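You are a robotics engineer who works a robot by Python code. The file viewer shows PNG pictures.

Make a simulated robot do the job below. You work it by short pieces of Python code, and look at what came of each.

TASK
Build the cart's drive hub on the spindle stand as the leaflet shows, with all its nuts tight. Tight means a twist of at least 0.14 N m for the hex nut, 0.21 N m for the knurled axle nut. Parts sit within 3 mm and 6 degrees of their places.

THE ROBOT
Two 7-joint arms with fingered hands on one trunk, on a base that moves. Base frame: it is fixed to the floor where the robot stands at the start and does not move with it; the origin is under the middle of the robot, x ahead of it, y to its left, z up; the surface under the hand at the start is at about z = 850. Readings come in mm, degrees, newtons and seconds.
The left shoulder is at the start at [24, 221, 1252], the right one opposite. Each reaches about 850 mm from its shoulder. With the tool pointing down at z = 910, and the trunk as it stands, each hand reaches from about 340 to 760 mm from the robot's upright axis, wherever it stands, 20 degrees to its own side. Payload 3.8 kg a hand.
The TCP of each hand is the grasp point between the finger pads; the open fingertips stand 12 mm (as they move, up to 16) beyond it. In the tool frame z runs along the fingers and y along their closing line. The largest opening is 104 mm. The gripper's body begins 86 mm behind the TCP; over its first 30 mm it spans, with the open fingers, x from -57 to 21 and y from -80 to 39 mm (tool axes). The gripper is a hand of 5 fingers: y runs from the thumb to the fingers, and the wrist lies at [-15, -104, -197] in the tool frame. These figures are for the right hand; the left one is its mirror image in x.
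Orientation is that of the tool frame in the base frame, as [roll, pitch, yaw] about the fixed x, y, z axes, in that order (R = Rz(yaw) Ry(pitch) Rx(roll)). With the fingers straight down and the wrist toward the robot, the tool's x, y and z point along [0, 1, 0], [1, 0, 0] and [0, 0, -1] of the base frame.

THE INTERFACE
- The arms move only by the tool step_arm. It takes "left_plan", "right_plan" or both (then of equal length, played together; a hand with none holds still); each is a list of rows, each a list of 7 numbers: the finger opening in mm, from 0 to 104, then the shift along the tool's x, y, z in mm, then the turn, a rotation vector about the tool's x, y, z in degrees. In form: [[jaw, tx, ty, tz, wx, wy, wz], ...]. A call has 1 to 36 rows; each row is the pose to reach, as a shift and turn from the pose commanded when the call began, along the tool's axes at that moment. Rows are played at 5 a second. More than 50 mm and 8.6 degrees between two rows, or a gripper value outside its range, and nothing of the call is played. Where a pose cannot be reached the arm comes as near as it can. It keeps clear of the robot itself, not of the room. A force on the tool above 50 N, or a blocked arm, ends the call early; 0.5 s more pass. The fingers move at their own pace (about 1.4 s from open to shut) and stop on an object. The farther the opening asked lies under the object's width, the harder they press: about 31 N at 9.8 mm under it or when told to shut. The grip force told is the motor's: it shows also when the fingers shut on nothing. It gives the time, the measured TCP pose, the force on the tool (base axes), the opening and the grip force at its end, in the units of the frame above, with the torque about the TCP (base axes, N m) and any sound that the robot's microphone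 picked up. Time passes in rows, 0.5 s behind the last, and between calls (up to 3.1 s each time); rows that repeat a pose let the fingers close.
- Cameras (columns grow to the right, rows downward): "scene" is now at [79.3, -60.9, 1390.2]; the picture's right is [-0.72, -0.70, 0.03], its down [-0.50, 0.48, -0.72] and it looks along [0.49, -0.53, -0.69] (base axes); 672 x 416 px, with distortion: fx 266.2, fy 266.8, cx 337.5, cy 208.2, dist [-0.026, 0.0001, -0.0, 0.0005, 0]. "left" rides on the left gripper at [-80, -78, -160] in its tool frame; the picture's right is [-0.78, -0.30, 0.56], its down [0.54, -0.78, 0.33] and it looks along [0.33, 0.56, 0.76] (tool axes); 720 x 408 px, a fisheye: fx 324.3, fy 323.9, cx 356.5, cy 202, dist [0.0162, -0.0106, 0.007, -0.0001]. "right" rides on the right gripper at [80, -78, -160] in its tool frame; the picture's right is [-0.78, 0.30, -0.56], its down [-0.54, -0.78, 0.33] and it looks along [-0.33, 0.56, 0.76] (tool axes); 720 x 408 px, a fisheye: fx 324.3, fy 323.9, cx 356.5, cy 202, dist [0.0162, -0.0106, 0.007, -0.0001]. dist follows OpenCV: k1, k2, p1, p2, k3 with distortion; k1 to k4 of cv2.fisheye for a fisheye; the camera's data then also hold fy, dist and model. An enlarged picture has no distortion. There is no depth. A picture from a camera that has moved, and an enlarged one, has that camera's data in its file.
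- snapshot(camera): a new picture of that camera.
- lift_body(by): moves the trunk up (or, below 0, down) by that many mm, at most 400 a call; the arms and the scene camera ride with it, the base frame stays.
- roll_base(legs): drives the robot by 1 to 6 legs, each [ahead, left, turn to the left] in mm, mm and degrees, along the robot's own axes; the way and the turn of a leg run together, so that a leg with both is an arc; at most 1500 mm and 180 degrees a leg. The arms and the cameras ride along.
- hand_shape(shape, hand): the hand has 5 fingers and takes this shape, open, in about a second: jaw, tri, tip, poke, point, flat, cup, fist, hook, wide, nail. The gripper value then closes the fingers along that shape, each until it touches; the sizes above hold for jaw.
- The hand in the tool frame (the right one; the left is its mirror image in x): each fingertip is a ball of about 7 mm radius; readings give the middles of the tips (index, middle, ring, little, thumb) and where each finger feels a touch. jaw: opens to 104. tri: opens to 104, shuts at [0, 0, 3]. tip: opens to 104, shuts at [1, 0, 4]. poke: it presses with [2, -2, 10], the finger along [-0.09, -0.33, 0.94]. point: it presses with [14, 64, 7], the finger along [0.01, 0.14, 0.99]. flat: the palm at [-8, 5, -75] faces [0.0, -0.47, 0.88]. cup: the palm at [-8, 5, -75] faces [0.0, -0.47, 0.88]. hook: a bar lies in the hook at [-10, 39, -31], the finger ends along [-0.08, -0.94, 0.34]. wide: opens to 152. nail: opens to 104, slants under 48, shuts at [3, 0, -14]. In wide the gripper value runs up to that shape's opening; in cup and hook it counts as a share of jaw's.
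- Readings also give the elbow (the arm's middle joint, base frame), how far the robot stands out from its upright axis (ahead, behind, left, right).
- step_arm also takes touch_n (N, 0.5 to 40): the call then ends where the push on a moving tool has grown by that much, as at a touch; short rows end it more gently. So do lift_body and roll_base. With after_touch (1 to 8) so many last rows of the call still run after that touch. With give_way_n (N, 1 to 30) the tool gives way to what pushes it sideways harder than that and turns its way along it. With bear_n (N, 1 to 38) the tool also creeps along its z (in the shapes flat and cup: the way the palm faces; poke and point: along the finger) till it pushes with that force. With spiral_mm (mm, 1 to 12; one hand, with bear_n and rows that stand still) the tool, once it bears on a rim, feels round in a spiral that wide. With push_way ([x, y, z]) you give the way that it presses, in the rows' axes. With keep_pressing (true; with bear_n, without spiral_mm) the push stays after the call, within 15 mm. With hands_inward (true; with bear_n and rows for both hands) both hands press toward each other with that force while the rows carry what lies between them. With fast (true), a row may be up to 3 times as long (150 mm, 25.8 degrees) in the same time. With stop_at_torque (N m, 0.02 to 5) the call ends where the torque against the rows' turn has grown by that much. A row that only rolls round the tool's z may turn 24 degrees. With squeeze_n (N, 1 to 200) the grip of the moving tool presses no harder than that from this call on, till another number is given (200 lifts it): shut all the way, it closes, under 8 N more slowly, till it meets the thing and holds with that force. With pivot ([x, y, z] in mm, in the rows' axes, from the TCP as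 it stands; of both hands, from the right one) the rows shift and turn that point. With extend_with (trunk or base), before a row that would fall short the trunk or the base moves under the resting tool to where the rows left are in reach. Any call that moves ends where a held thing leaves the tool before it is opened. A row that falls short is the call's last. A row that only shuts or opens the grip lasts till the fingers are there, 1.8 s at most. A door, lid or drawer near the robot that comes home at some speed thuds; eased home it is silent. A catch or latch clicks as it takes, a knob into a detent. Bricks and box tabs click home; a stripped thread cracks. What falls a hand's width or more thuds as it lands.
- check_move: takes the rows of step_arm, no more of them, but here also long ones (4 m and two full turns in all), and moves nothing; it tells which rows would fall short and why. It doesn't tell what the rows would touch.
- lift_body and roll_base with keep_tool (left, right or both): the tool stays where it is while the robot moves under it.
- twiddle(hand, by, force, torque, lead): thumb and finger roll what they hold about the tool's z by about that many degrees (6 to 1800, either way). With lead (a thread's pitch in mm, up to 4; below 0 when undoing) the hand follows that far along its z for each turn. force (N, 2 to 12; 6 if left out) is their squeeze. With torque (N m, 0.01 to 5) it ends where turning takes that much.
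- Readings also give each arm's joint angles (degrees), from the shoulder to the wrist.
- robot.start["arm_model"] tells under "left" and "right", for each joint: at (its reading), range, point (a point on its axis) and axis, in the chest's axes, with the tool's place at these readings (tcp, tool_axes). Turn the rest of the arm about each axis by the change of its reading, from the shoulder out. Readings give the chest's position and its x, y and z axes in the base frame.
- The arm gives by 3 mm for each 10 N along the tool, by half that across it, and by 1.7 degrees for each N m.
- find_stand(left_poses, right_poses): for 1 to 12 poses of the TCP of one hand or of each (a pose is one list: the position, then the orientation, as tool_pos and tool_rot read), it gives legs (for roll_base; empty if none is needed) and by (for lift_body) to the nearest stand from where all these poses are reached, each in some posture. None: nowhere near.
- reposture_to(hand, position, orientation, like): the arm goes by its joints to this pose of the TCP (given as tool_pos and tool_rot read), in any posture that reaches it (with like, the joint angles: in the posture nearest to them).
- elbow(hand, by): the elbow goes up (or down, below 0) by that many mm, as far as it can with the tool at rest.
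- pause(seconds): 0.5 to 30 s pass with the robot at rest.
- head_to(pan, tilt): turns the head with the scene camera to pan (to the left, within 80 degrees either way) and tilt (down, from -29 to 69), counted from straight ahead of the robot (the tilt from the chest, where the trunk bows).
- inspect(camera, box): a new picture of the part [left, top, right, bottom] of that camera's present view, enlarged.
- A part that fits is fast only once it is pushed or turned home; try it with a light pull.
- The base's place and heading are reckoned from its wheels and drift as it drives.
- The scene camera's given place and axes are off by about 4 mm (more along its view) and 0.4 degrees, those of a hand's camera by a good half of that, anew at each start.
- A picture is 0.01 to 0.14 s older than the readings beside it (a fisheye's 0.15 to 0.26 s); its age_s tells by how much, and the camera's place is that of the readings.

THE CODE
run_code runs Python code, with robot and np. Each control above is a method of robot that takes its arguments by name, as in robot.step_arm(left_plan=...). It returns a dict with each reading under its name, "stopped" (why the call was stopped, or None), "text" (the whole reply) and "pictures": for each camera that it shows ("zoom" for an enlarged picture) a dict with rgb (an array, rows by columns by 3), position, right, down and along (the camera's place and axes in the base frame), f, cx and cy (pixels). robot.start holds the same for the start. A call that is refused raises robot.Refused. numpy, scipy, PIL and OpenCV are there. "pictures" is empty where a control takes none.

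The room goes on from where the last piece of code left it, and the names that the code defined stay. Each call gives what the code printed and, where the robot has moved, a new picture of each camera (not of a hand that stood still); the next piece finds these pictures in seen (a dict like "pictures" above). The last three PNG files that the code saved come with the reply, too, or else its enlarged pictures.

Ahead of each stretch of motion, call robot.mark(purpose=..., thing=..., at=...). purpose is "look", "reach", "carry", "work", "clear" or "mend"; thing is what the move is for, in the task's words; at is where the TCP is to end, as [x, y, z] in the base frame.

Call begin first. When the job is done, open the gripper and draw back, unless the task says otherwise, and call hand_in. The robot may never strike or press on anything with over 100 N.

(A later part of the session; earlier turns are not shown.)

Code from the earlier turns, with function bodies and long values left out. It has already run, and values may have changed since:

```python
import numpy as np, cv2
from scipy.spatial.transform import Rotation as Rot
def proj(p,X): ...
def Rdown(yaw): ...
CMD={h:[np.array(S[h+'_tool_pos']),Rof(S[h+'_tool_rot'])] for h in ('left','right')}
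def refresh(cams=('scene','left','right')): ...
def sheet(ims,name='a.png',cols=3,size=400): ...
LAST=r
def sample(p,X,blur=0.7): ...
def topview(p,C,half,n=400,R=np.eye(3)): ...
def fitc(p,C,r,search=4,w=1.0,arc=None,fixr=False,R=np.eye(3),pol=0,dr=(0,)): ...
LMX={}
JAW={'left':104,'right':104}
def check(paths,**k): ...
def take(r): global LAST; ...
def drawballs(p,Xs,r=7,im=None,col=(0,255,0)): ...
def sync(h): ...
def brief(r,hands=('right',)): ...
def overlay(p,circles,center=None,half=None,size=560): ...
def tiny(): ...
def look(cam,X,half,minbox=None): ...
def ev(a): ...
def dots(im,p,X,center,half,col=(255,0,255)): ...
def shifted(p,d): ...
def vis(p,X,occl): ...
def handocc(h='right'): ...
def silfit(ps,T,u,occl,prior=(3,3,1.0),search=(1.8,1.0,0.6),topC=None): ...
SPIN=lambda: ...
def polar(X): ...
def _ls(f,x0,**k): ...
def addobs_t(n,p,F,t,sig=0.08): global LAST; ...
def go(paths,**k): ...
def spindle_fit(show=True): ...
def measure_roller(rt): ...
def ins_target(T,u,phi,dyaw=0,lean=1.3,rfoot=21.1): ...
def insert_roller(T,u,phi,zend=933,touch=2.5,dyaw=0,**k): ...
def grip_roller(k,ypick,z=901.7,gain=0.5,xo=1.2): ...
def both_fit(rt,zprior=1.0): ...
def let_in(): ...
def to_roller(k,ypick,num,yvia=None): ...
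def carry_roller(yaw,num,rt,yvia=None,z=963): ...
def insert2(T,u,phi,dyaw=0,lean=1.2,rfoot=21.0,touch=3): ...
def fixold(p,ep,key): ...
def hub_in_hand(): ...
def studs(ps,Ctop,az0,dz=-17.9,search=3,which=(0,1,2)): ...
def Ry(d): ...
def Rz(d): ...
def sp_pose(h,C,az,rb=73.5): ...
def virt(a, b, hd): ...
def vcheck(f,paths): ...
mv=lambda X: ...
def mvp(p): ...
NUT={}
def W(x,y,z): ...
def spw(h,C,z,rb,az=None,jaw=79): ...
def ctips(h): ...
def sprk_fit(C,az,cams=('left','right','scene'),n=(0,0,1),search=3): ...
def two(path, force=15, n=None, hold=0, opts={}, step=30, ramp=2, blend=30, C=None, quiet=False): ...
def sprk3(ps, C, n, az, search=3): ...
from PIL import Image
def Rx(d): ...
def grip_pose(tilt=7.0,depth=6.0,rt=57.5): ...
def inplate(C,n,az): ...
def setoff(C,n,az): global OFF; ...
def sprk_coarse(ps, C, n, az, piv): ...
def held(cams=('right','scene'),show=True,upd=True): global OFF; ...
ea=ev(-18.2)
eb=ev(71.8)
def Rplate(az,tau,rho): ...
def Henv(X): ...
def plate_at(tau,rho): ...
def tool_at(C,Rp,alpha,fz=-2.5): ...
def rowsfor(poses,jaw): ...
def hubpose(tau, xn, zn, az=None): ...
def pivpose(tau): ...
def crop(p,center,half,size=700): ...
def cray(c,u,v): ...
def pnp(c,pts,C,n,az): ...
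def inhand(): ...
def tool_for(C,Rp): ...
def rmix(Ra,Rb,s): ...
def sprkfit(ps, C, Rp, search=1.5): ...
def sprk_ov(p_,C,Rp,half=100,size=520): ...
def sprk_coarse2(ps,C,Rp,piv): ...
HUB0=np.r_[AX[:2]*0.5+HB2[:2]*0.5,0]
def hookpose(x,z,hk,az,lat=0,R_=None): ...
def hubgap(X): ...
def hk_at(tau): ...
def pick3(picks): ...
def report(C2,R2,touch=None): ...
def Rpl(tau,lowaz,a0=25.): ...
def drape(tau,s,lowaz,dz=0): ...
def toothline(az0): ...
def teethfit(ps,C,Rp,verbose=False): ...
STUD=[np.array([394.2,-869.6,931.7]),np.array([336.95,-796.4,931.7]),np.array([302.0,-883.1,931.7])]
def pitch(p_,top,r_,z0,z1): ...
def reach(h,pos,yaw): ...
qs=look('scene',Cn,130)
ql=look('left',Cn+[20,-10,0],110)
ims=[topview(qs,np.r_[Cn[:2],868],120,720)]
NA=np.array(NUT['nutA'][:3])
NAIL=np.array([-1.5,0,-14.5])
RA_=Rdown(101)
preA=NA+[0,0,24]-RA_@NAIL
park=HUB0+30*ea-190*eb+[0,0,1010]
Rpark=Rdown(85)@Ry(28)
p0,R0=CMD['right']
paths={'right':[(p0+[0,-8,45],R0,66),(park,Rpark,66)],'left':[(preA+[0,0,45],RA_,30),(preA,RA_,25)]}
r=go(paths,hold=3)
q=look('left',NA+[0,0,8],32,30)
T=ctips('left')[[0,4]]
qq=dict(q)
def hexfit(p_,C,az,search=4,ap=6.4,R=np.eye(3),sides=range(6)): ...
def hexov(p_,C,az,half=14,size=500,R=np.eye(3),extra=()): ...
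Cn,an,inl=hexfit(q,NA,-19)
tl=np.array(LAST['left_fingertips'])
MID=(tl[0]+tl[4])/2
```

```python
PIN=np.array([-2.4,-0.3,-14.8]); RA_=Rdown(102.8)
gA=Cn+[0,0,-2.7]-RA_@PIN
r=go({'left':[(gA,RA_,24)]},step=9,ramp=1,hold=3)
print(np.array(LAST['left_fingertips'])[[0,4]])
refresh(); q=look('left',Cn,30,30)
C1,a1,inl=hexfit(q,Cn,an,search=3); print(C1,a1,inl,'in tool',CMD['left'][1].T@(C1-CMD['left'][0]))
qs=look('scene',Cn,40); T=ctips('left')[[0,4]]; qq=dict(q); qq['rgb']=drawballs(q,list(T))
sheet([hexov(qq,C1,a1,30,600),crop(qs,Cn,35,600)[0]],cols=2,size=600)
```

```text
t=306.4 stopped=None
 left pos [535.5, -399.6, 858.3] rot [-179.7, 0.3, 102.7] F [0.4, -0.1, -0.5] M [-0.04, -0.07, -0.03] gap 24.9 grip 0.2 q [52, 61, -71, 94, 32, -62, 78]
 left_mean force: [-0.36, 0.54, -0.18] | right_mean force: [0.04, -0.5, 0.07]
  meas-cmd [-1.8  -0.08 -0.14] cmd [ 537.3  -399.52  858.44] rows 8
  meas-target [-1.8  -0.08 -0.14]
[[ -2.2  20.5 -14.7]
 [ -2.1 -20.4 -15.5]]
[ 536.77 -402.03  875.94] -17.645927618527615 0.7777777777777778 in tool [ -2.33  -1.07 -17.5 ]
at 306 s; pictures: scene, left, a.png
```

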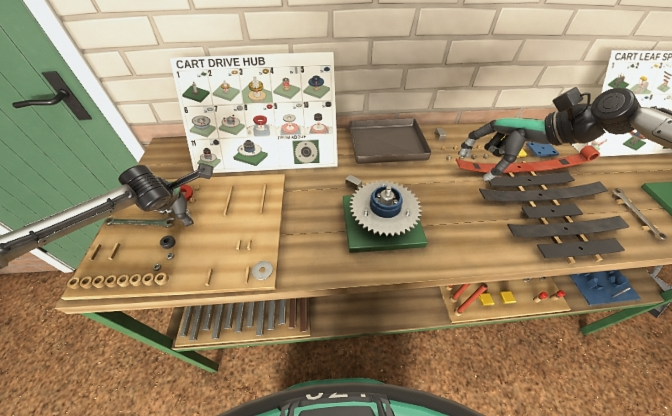

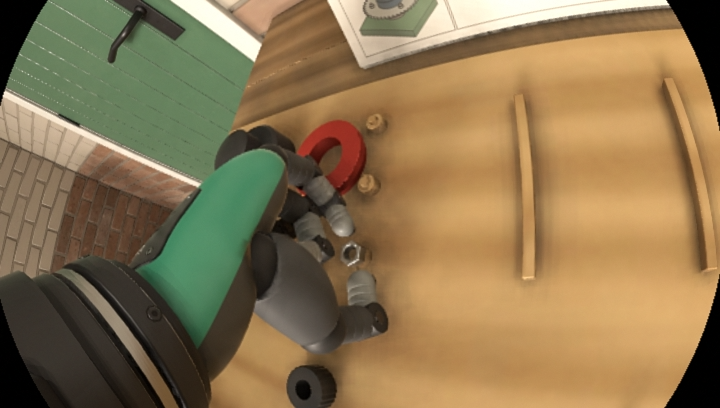

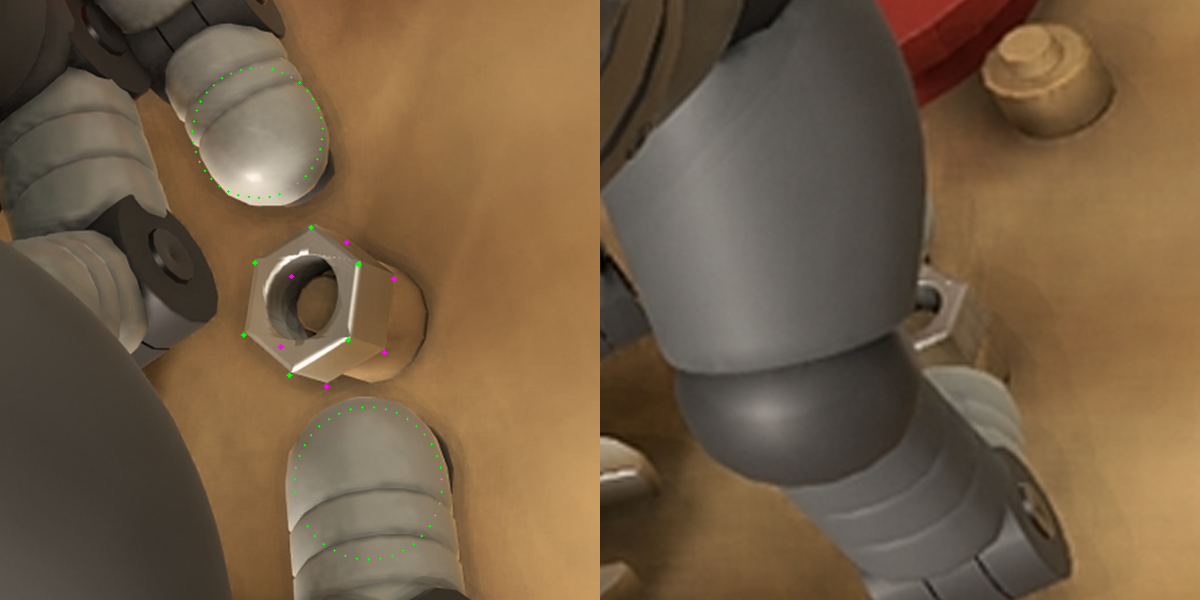

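```python
p0,R0=CMD['left']; p1=p0+R0@[0,-0.5,0]
r=go({'left':[(p1,R0,0)]},n=1,tail=(0,0),opts=dict(squeeze_n=6))
print(np.array(LAST['left_fingertips'])[[0,4]])
robot.mark(purpose='carry',thing='first hex nut',at=[float(v) for v in STUD[1]+[0,0,10]])
if LAST['left_finger_gap']>8:
    r=go({'left':[(p1+[0,0,20],R0,0)]},step=7,ramp=1,hold=2)
    refresh(); X=C1+[0,0,20]; q=look('left',X,30,30)
    C2,a2,inl=hexfit(q,X,a1,search=3); print(C2,a2,inl,'in tool',CMD['left'][1].T@(C2-CMD['left'][0]))
    qs=look('scene',X,40)
    sheet([hexov(q,C2,a2,25,600),crop(qs,X,35,600)[0]],cols=2,size=600)
```

```text
t=308.3 stopped=None
 left pos [535.3, -399.1, 858.7] rot [-179.6, 0.2, 103.1] F [2.1, 2.0, 0.6] M [-0.03, 0.0, -0.01] gap 8.7 grip 5.7 q [52, 61, -71, 94, 32, -62, 79]
 left_mean force: [1.47, 0.97, 0.45] | left_touch: [[-2.7, 5.1, -12.0], -, -, -, [-3.1, -7.4, -14.8]] | right_mean force: [-0.15, 0.0, 0.0]
  meas-cmd [-1.52  0.53  0.26] cmd [ 536.82 -399.63  858.44] rows 3
  meas-target [-1.52  0.53  0.26]
[[ -4.5  11.1 -14.4]
 [ -1.8 -12.9 -15.9]]
t=309.7 stopped=None
 left pos [535.1, -399.8, 878.2] rot [-179.6, 0.2, 103.1] F [0.2, 0.5, -0.4] M [0.0, -0.02, 0.02] gap 6.8 grip 5.8 q [52, 62, -70, 97, 34, -64, 78]
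 left_mean force: [0.09, -0.05, -0.11] | left_touch: [[-3.7, 5.6, -13.9], -, -, -, [-1.8, -8.1, -14.6]] | right_mean force: [0.21, -0.17, -0.43]
  meas-cmd [-1.72 -0.17 -0.24] cmd [ 536.82 -399.63  878.44] rows 6
  meas-target [-1.72 -0.17 -0.24]
[ 535.89 -402.62  895.94] -23.578729111030274 0.7407407407407407 in tool [ -2.7   -1.56 -17.5 ]
at 310 s; pictures: scene, left, a.png
```

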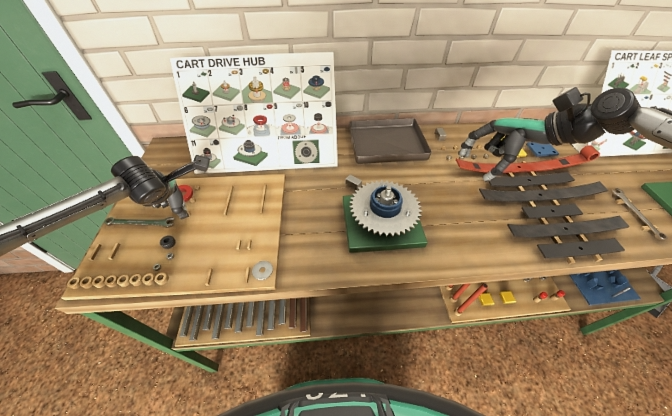

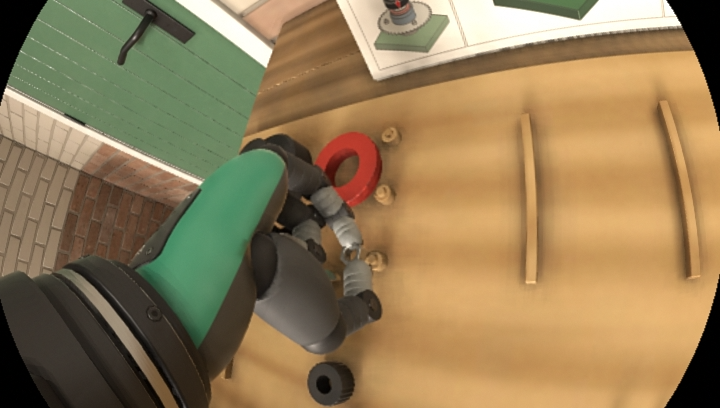

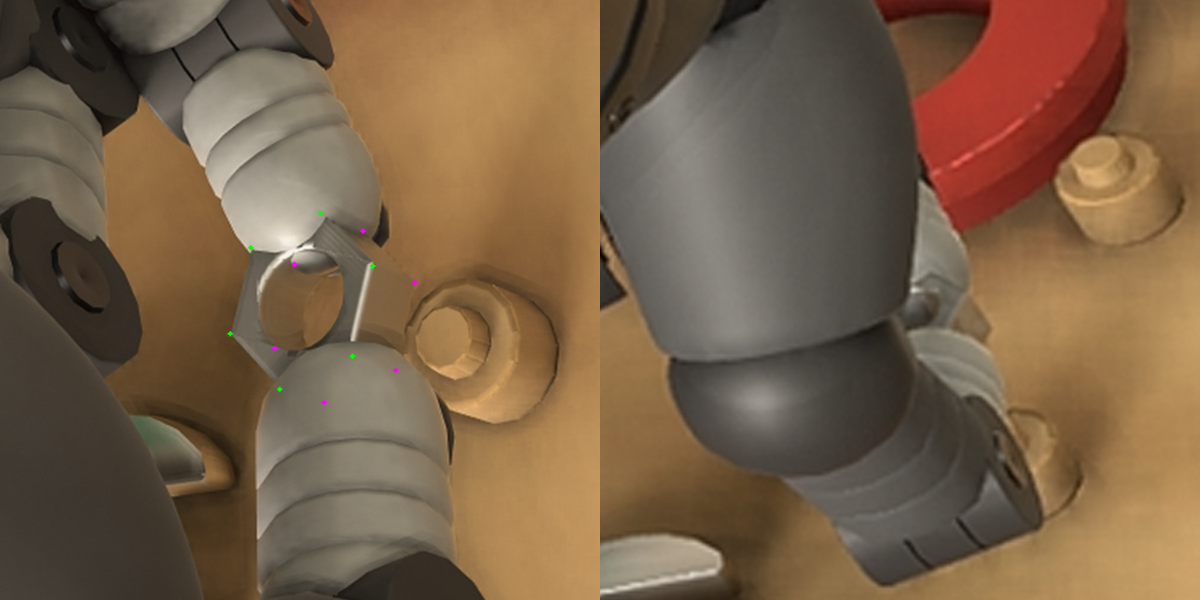

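```python
NT=np.array([-2.7,-1.4,-17.5]); RS=Rdown(99)
p0=CMD['left'][0]; pS=STUD[1]+[0,0,6.5+11]-RS@NT
paths={'left':[(p0+[-5,-12,45],R0,0),(pS+[15,60,35],RS,0),(pS+[0,0,20],RS,0),(pS,RS,0)]}
robot.mark(purpose='carry',thing='first hex nut',at=[float(v) for v in pS])
r=go(paths,step=38,blend=25,ramp=2.5,hold=3)
refresh(); X=pS+RS@NT
Q={c:look(c,X-[0,0,10],28,30) for c in ('left','right','scene')}
sheet([crop(Q[c],X-[0,0,11],26,520)[0] for c in Q],size=520)
```

```text
t=313.6 stopped=None
 left pos [339.2, -793.6, 935.4] rot [-179.8, 0.2, 99.3] F [0.0, -0.9, 0.7] M [-0.01, 0.0, -0.01] gap 6.8 grip 5.9 q [62, 2, -80, 85, 23, -104, 100]
 left_mean force: [0.11, -0.18, -0.08] | left_touch: [[-4.4, 5.1, -13.4], -, -, -, [-2.3, -7.5, -14.3]] | right_mean force: [0.31, 0.1, 0.34]
  meas-cmd [ 1.29 -0.09  3.7 ] cmd [ 337.91 -793.51  931.7 ] rows 19
  meas-target [ 1.29 -0.09  3.7 ]
at 314 s; pictures: scene, left, a.png
```

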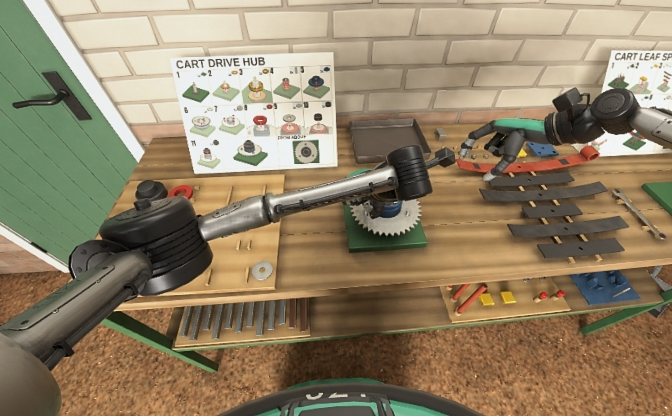

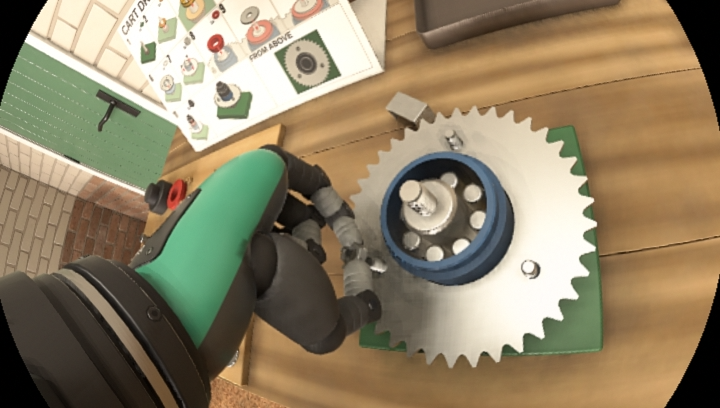

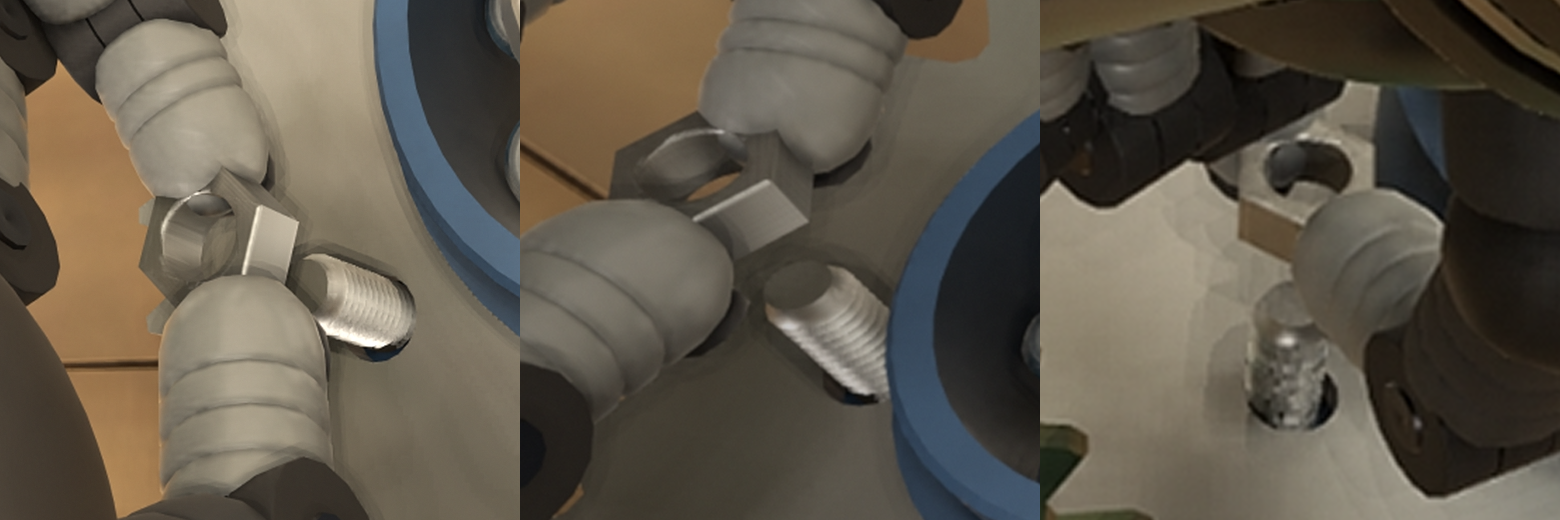

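```python
def tie(Q,X,r_,search=4,arc=None,verbose=True):
    out={}
    for c,q in Q.items():
        if q is None: continue
        F=fitc(q,X,r_,search=search,fixr=True,w=0.5,arc=arc); d=X-F['C']; v=X-q['position']; v/=np.linalg.norm(v); d=d-v*(d@v); out[c]=shifted(q,d)
        if verbose: print(c,'shift',d,'inl %.2f'%F['inl'])
    return out
QA=tie(Q,STUD[1],2.97)
Xc=STUD[1]+[0,0,11]
Q0=Q; Q=QA; CR={c:crop(Q[c],Xc,17,660) for c in Q}
for c in Q:
    im=(255*(CR[c][0]/255.)**0.75).astype(np.uint8); M=CR[c][1]
    for u in proj(Q[c],np.array([STUD[1]+2.97*ev(a) for a in range(0,360,15)]))*M[0,0]+M[:,2]: cv2.circle(im,(int(u[0]),int(u[1])),1,(0,255,0),-1)
    Image.fromarray(im).save(c+'_c.png')
```

```text
left shift [1.59 1.93 1.71] inl 0.75
right shift [2.41 1.61 2.42] inl 0.61
scene shift [ 0.86 -1.77  1.36] inl 0.74
at 314 s; pictures: left_c.png, right_c.png, scene_c.png
```

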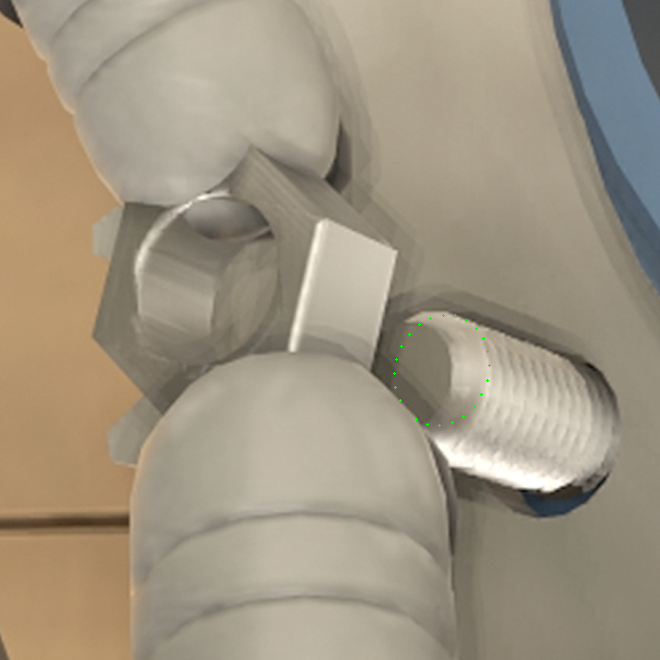

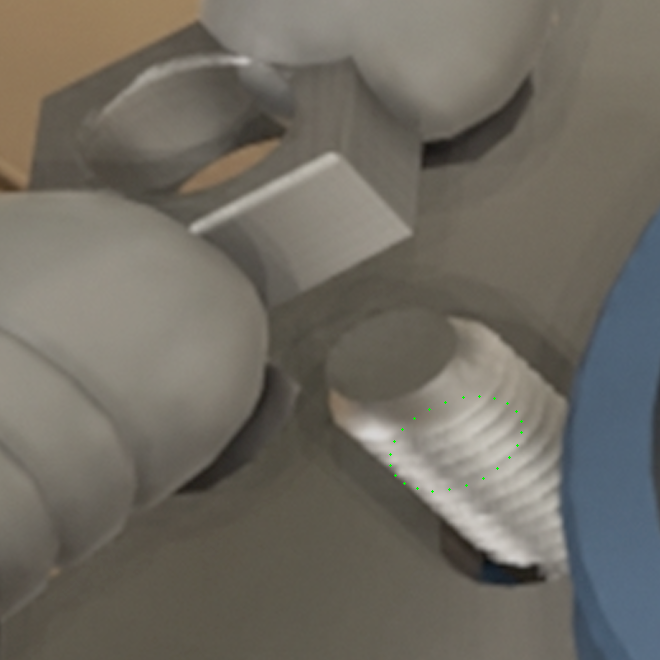

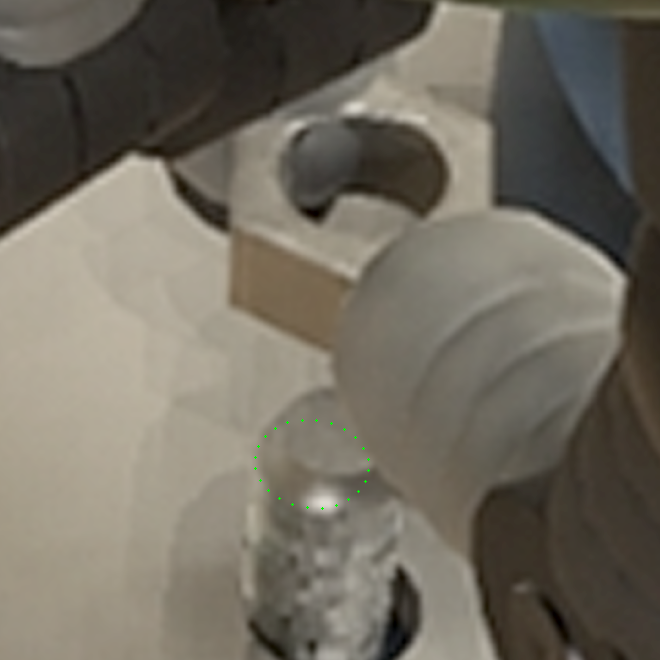

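```python
def tie_px(c,uv,X):
    o_,d=cray(c,*uv); e=(X-o_)-d*((X-o_)@d); return e
def nutfit(picks,C,az,H=6.5):
    rs=[(cray(c,*uv),k,b) for c,uv,k,b in picks]
    def geo(x): return x[:3],Rot.from_rotvec([x[3]/10,x[4]/10,0]).as_matrix()@Rz(x[5])
    def f(x):
        c,R_=geo(x); return np.concatenate([np.cross(c+R_@(7.45*ev(60*k)-[0,0,H*b])-o_,d) for (o_,d),k,b in rs]+[x[3:5]*0.02])
    s_=_ls(f,np.r_[C,0,0,az],loss='soft_l1',f_scale=0.2); c,R_=geo(s_.x); return c,R_,np.abs(s_.fun).max()
for c,uv in (('left',(405,367)),('right',(391,354)),('scene',(334,432))):
    e=tie_px(c,uv,STUD[1]); Q[c]=shifted(Q[c],e); print(c,'total shift',Q[c]['position']-Q0[c]['position'])
pk=[('left',(252,147),0,0),('left',(323,219),5,0),('left',(124,203),1,0),('left',(93,335),2,0),('left',(397,252),5,1),
    ('right',(336,152),5,0),('right',(352,58),0,0),('right',(199,20),1,0),('right',(42,99),2,0),('right',(190,232),4,0),('right',(412,233),5,1),
    ('scene',(233,227),2,0),('scene',(231,303),2,1)]
c_,R_,e=nutfit(pk,STUD[1]+[0,0,18],-24); print('nut top rel stud',c_-STUD[1],'axis',R_[:,2].round(3),'bottom',c_-6.5*R_[:,2]-STUD[1],e)
print('in tool (left cam frame)',CMD['left'][1].T@(c_-(Q['left']['position']-Q0['left']['position'])-CMD['left'][0]))
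sheet([hexov(Q[c],c_,0,17,520,R_,[(STUD[1],2.97)]) for c in Q],size=520)
```

```text
left total shift [1.09 0.35 0.64]
right total shift [-0.03 -1.44 -1.36]
scene total shift [ 0.13 -0.27  0.21]
nut top rel stud [ 1.22 -0.32 18.89] axis [ 0.1  -0.01  0.99] bottom [ 0.55 -0.27 12.42] 0.886860974684609
in tool (left cam frame) [ -3.38  -1.38 -18.25]
at 314 s; pictures: a.png
```

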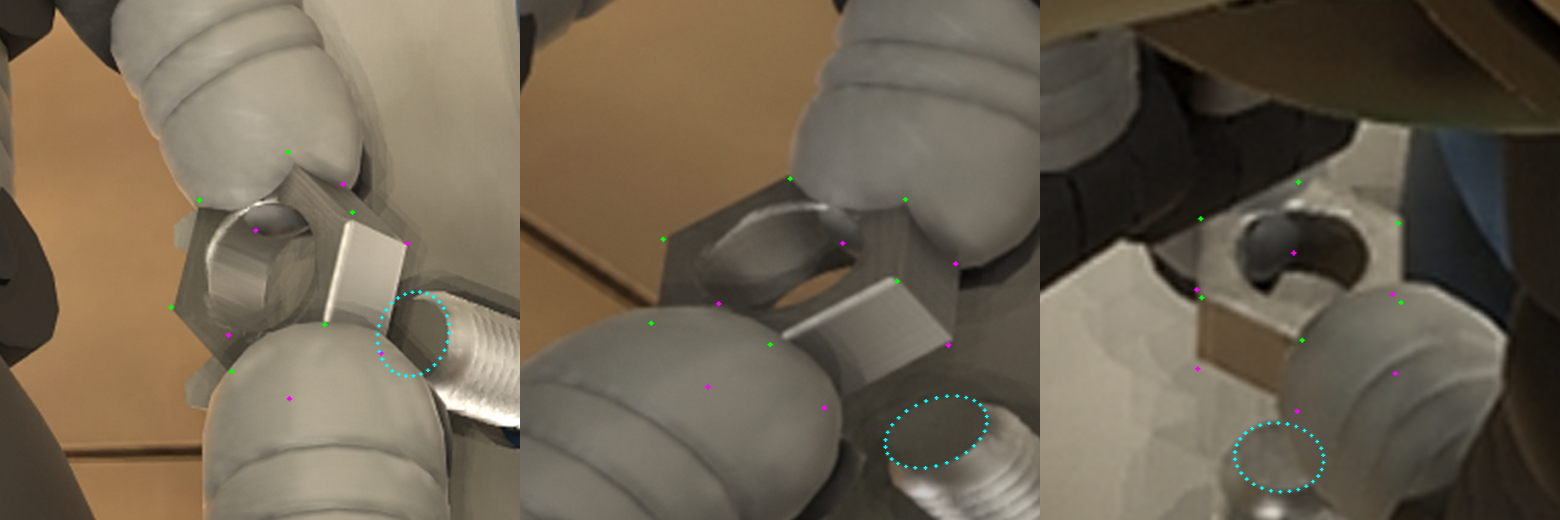

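```python
def nutfit2(picks,C,az):
    rs=[(c,cray(c,*uv),k,b) for c,uv,k,b in picks]; cams=sorted({p_[0] for p_ in picks})
    def geo(x): return x[:3],Rot.from_rotvec([x[3]/10,x[4]/10,0]).as_matrix()@Rz(x[5])
    def f(x):
        c,R_=geo(x); sh={cm:x[8+3*i:11+3*i] for i,cm in enumerate(cams)}
        return np.concatenate([np.cross(c+sh[cm]+R_@(x[6]*ev(60*k)-[0,0,x[7]*b])-o_,d) for cm,(o_,d),k,b in rs]+[x[3:5]*0.02,x[8:]*0.1,[(x[6]-7.3)*0.3,(x[7]-6.5)*0.3]])
    s_=_ls(f,np.r_[C,0,0,az,7.3,6.5,np.zeros(3*len(cams))],loss='soft_l1',f_scale=0.2); c,R_=geo(s_.x); return c,R_,s_.x[6:8],np.abs(s_.fun).max()
c_,R_,sz,e=nutfit2(pk,STUD[1]+[0,0,18],-24); print('nut top rel stud',c_-STUD[1],'axis',R_[:,2].round(3).tolist(),'bottom',c_-6.5*R_[:,2]-STUD[1],sz,e)
for cm in ('left','right'):
    c2,R2_,sz,e=nutfit2([p_ for p_ in pk if p_[0]==cm],STUD[1]+[0,0,18],-24); print(cm,R2_[:,2].round(3).tolist(),sz,e)
print(np.array(LAST['left_fingertips'])[[0,4]])
tiny()
```

```text
nut top rel stud [ 1.01 -0.62 19.37] axis [0.075, -0.023, 0.997] bottom [ 0.52 -0.47 12.89] [7.14 6.31] 0.4403230820819317
left [0.054, -0.027, 0.998] [6.9  6.42] 0.474960882243451
right [0.074, -0.045, 0.996] [6.86 6.53] 0.4274957974303675
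[[ -3.6   8.7 -13. ]
 [ -2.  -12.6 -14.6]]
at 314 s; pictures: a.png
```

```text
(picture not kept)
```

```python
NT=np.array([-3.3,-1.4,-18.3]); p0,R0=CMD['left']
nb0=p0+R0@(NT+[0,0,6.5]); rel=np.array([0.55,-0.4,12.7])
R1=Rot.from_rotvec(np.cross([0.045,-0.02,1],[0,0,1.])).as_matrix()@R0
def at_bottom(dz,R_=R1): return nb0-rel+[0,0,dz]-R_@(NT+[0,0,6.5])
robot.mark(purpose='carry',thing='first hex nut onto its stud',at=[float(v) for v in at_bottom(-3)])
r=go({'left':[(at_bottom(4),R1,0),(at_bottom(-4.5),R1,0)]},step=2.5,ramp=1,blend=2,hold=2,opts=dict(touch_n=2))
print('bottom at',(CMD['left'][0]+CMD['left'][1]@(NT+[0,0,6.5]))-(nb0-rel))
def views(X,half=17,cams=('left','right','scene'),size=520,gam=0.8):
    global Q,CR
    refresh(); Q={c:look(c,X,half+10,30) for c in cams}; Q={c:q for c,q in Q.items() if q is not None}; CR={c:crop(Q[c],X,half,size) for c in Q}
    sheet([(255*(CR[c][0]/255.)**gam).astype(np.uint8) for c in Q],size=size,cols=len(Q))
views(STUD[1]-[0,0,2],20)
```

```text
t=315.8 stopped=None
 left pos [336.8, -793.2, 916.9] rot [178.2, 1.4, 99.1] F [1.7, -0.7, 1.0] M [-0.01, 0.01, 0.0] gap 6.8 grip 5.9 q [61, 2, -82, 86, 20, -102, 102]
 left_mean force: [-0.09, -0.26, -0.32] | left_touch: [[-3.7, 5.2, -13.5], -, -, -, [-2.8, -7.3, -15.5]] | right_mean force: [-0.02, 0.47, -0.46]
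  meas-cmd [-1.09  0.15  2.42] cmd [ 337.89 -793.35  914.48] rows 10
  meas-target [-1.09  0.15  2.42]
bottom at [ 0.  -0.  -4.5]
at 316 s; pictures: scene, left, a.png
```

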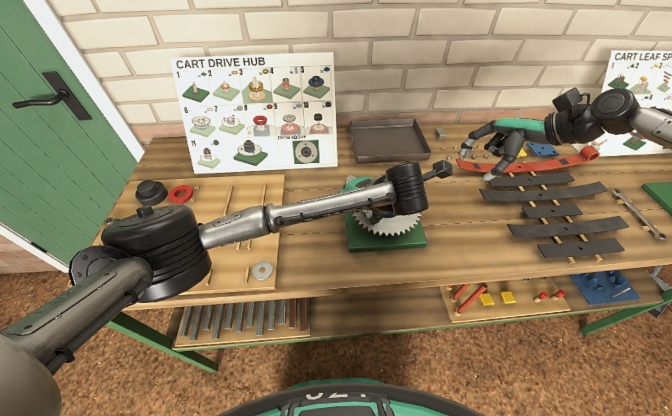

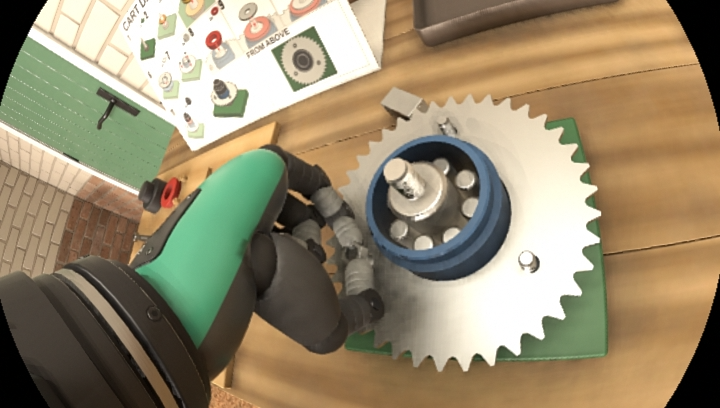

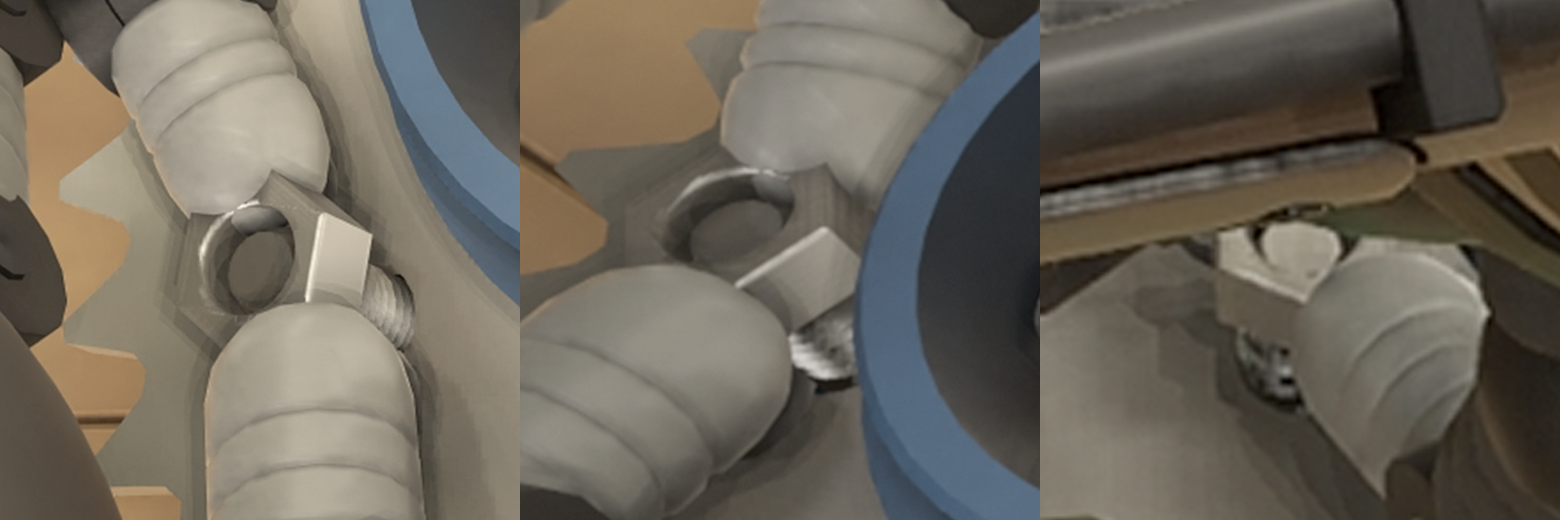

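```python
r=go({'left':[(at_bottom(-7.5),R1,0)]},step=0.75,ramp=1,hold=2,opts=dict(touch_n=2))
print('bottom at',(CMD['left'][0]+CMD['left'][1]@(NT+[0,0,6.5]))-(nb0-rel))
views(STUD[1]-[0,0,3],20)
```

```text
t=317.5 stopped=None
 left pos [337.4, -793.7, 914.3] rot [178.2, 1.4, 99.1] F [-0.6, 0.3, 0.1] M [-0.03, 0.02, 0.04] gap 6.8 grip 6.2 q [60, 2, -82, 85, 19, -102, 102]
 left_mean force: [-0.14, 0.15, 0.03] | left_touch: [[-3.7, 6.3, -14.4], -, -, -, [-2.5, -7.1, -15.1]] | right_mean force: [0.0, -0.29, 0.48]
  meas-cmd [-0.49 -0.35  2.82] cmd [ 337.89 -793.35  911.48] rows 7
  meas-target [-0.49 -0.35  2.82]
bottom at [ 0.  -0.  -7.5]
at 318 s; pictures: scene, a.png
```

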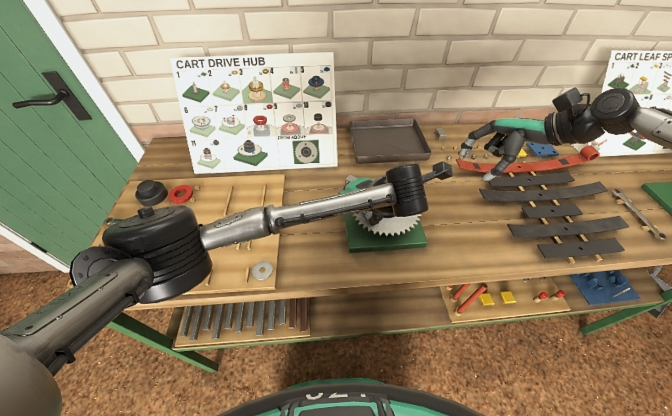

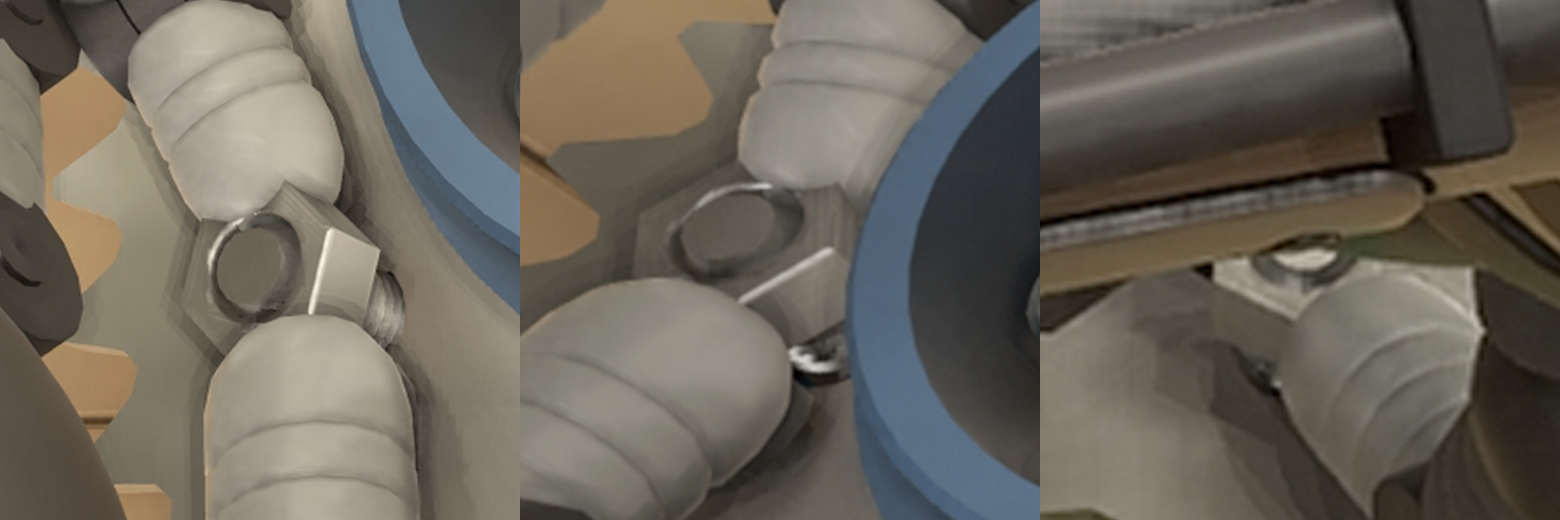

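```python
r=go({'left':[(at_bottom(-11.5),R1,0)]},step=0.8,ramp=1,hold=2,opts=dict(touch_n=2))
print('bottom at',(CMD['left'][0]+CMD['left'][1]@(NT+[0,0,6.5]))-(nb0-rel)); print(np.array(LAST['left_fingertips'])[[0,4]])
views(STUD[1]-[0,0,5],20)
```

```text
t=319.6 stopped=stopped in row 8 (left hand): the force on the tool changed by as much as was asked; the commanded pose now lies on the row's line, as far along as the tool got
 left pos [338.9, -793.3, 912.3] rot [178.1, 1.4, 99.2] F [-0.5, 1.2, 1.7] M [0.0, 0.0, -0.01] gap 7.1 grip 5.5 q [60, 2, -82, 85, 19, -102, 102]
 left_mean force: [-0.29, 0.24, 2.73] | left_touch: [[-4.2, 5.4, -14.0], -, -, -, [-1.6, -7.1, -14.8]] | right_mean force: [0.61, -0.62, -0.41]
  meas-cmd [0.68 0.37 1.38] cmd [ 338.22 -793.67  910.92] rows 8
  meas-target [1.01 0.05 4.82]
bottom at [ 0.43 -0.32 -8.05]
[[ -4.2   9.5 -14. ]
 [ -2.3 -12.9 -15.8]]
at 320 s; pictures: scene, a.png
```

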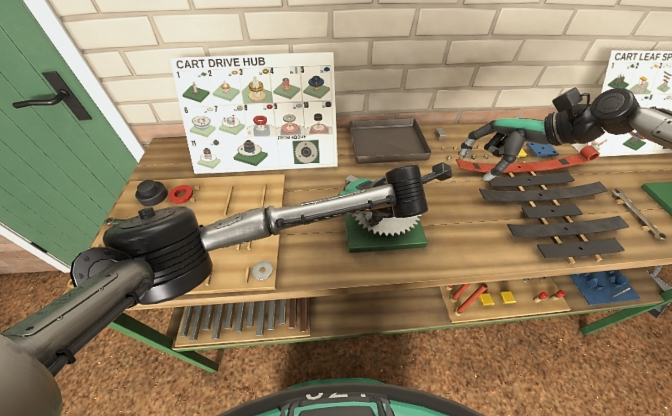

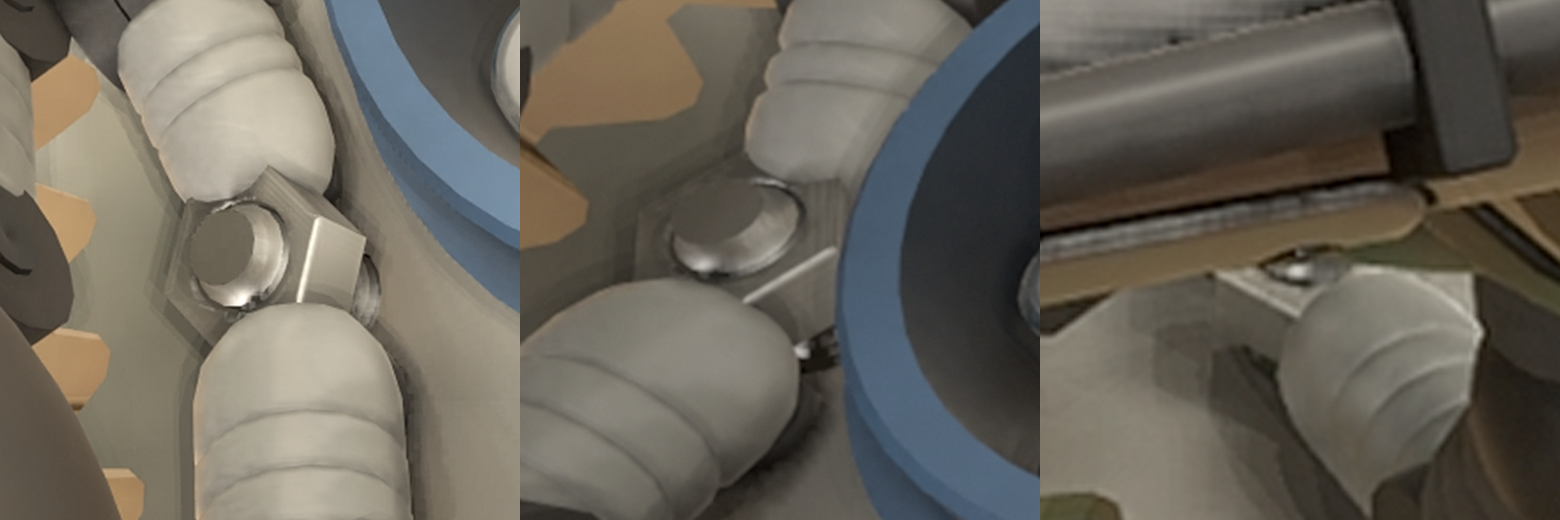

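```python
robot.mark(purpose='work',thing='first hex nut, screwed down',at=[float(v) for v in CMD['left'][0]])
r=robot.twiddle(hand='left',by=180,force=6,torque=0.1); take(r); brief(r,['left'])
old=CMD['left'][0].copy(); sync('left'); print('cmd moved',CMD['left'][0]-old); print(np.array(LAST['left_fingertips'])[[0,4]])
views(STUD[1]-[0,0,6],20)
```

```text
t=334.3 stopped=None
 left pos [339.0, -793.4, 911.8] rot [178.1, 1.4, 99.2] F [-0.1, 0.0, 0.0] M [0.0, 0.0, -0.02] gap 15.3 grip 0.1 q [60, 2, -82, 85, 19, -102, 102]
 fingers rolled: 179.0 | strokes: 7
cmd moved [0.14 0.04 0.06]
[[ -3.7  13.6 -14.1]
 [ -1.9 -14.3 -14.7]]
at 334 s; pictures: scene, left, a.png
```

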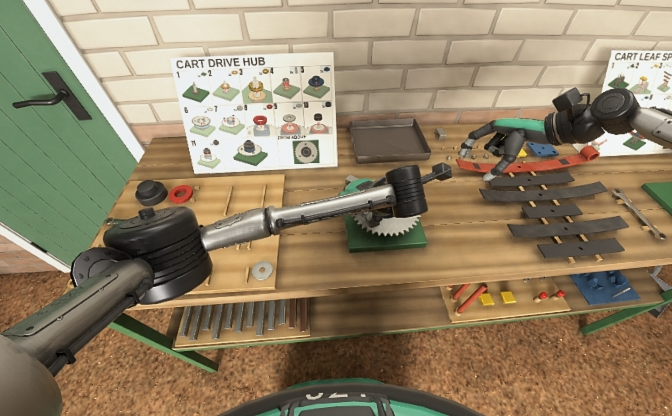

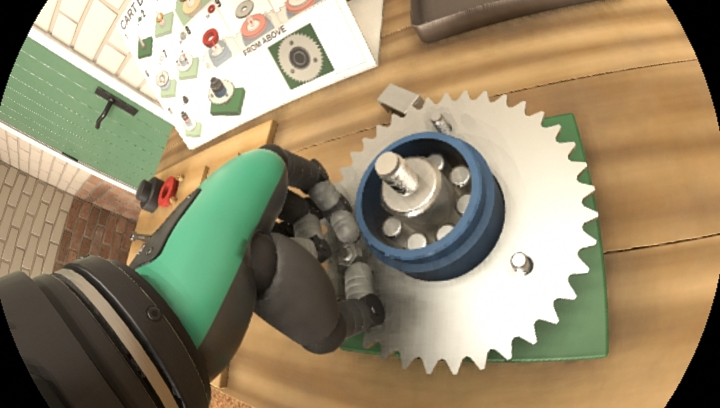

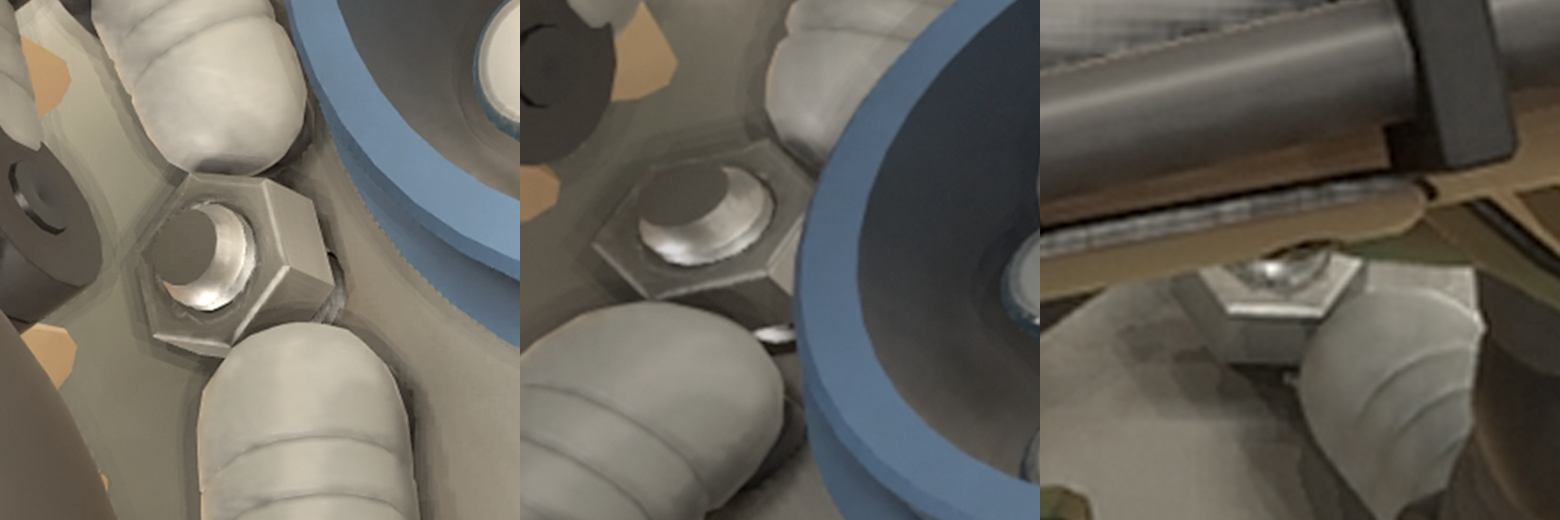

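```python
import time; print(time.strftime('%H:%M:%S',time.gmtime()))
def nutdepth(q,S,guess=3,az=0,show=True):
    # stud top and nut top seen in one picture; both on one vertical axis
    Ch,ah,inl=hexfit(q,S-[0,0,guess],az,search=3.5,ap=6.35)
    best=None
    v=q['position']-Ch; vh=v[:2]/v[2]
    for dz in np.arange(-3,10,0.25):
        c=np.r_[Ch[:2],Ch[2]+dz]
        F=fitc(q,c,2.97,search=0,fixr=True,w=0.45)
        if F:
            off=np.linalg.norm(F['C']-c); a=np.linspace(0,2*np.pi,60,endpoint=False); U=np.stack([np.cos(a),np.sin(a),0*a],1)
            I=np.nan_to_num(sample(q,F['C']+np.array([0.8,1.6,2.3,2.65,3.3])[:,None,None]*U[None],1.0)).sum(2)
            sc=np.mean(np.abs(I[4]-I[3])>12)*F['inl']/(1+I[:4].std()/10)
            if off<0.9 and (best is None or sc>best[0]): best=(sc,F['C'],dz)
    Ct=best[1]; d=(Ct[:2]-Ch[:2]); dz=Ct[2]-Ch[2]-(d@vh)/(vh@vh)
    im=hexov(q,Ch,ah,14,520,extra=[(Ct,2.97)])
    return dz,ah,Ch,im
Q1=look('left',STUD[1]-[0,0,3],22,30); d1,a1,Ch1,im1=nutdepth(Q1,STUD[1]); print('stud above nut %.2f az %.1f'%(d1,a1),Ch1)
r=robot.twiddle(hand='left',by=720,force=6,torque=0.2,lead=0.05); take(r); brief(r,['left']); sync('left')
refresh(); Q2=look('left',STUD[1]-[0,0,3],22,30); d2,a2,Ch2,im2=nutdepth(Q2,STUD[1],5); print('stud above nut %.2f az %.1f'%(d2,a2),Ch2)
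sheet([im1,im2,crop(look('right',STUD[1]-[0,0,6],30,30),STUD[1]-[0,0,6],20,520)[0]],size=520); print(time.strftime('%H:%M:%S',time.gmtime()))
```

```text
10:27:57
stud above nut 2.92 az 5.7 [ 337.56 -793.5   928.7 ]
t=376.1 stopped=None
 left pos [337.7, -794.7, 910.5] rot [178.1, 1.4, 99.2] F [-0.1, -0.3, -0.6] M [0.02, -0.04, -0.01] gap 18.4 grip 0.0 q [60, 2, -82, 85, 19, -102, 102]
 left_mean force: [0.34, -0.5, 0.6] | right_mean force: [0.04, 0.02, 0.07] | fingers rolled: 718.0 | strokes: 20
stud above nut 6.59 az -25.1 [ 338.37 -793.94  926.7 ]
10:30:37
at 376 s; pictures: scene, left, a.png
```

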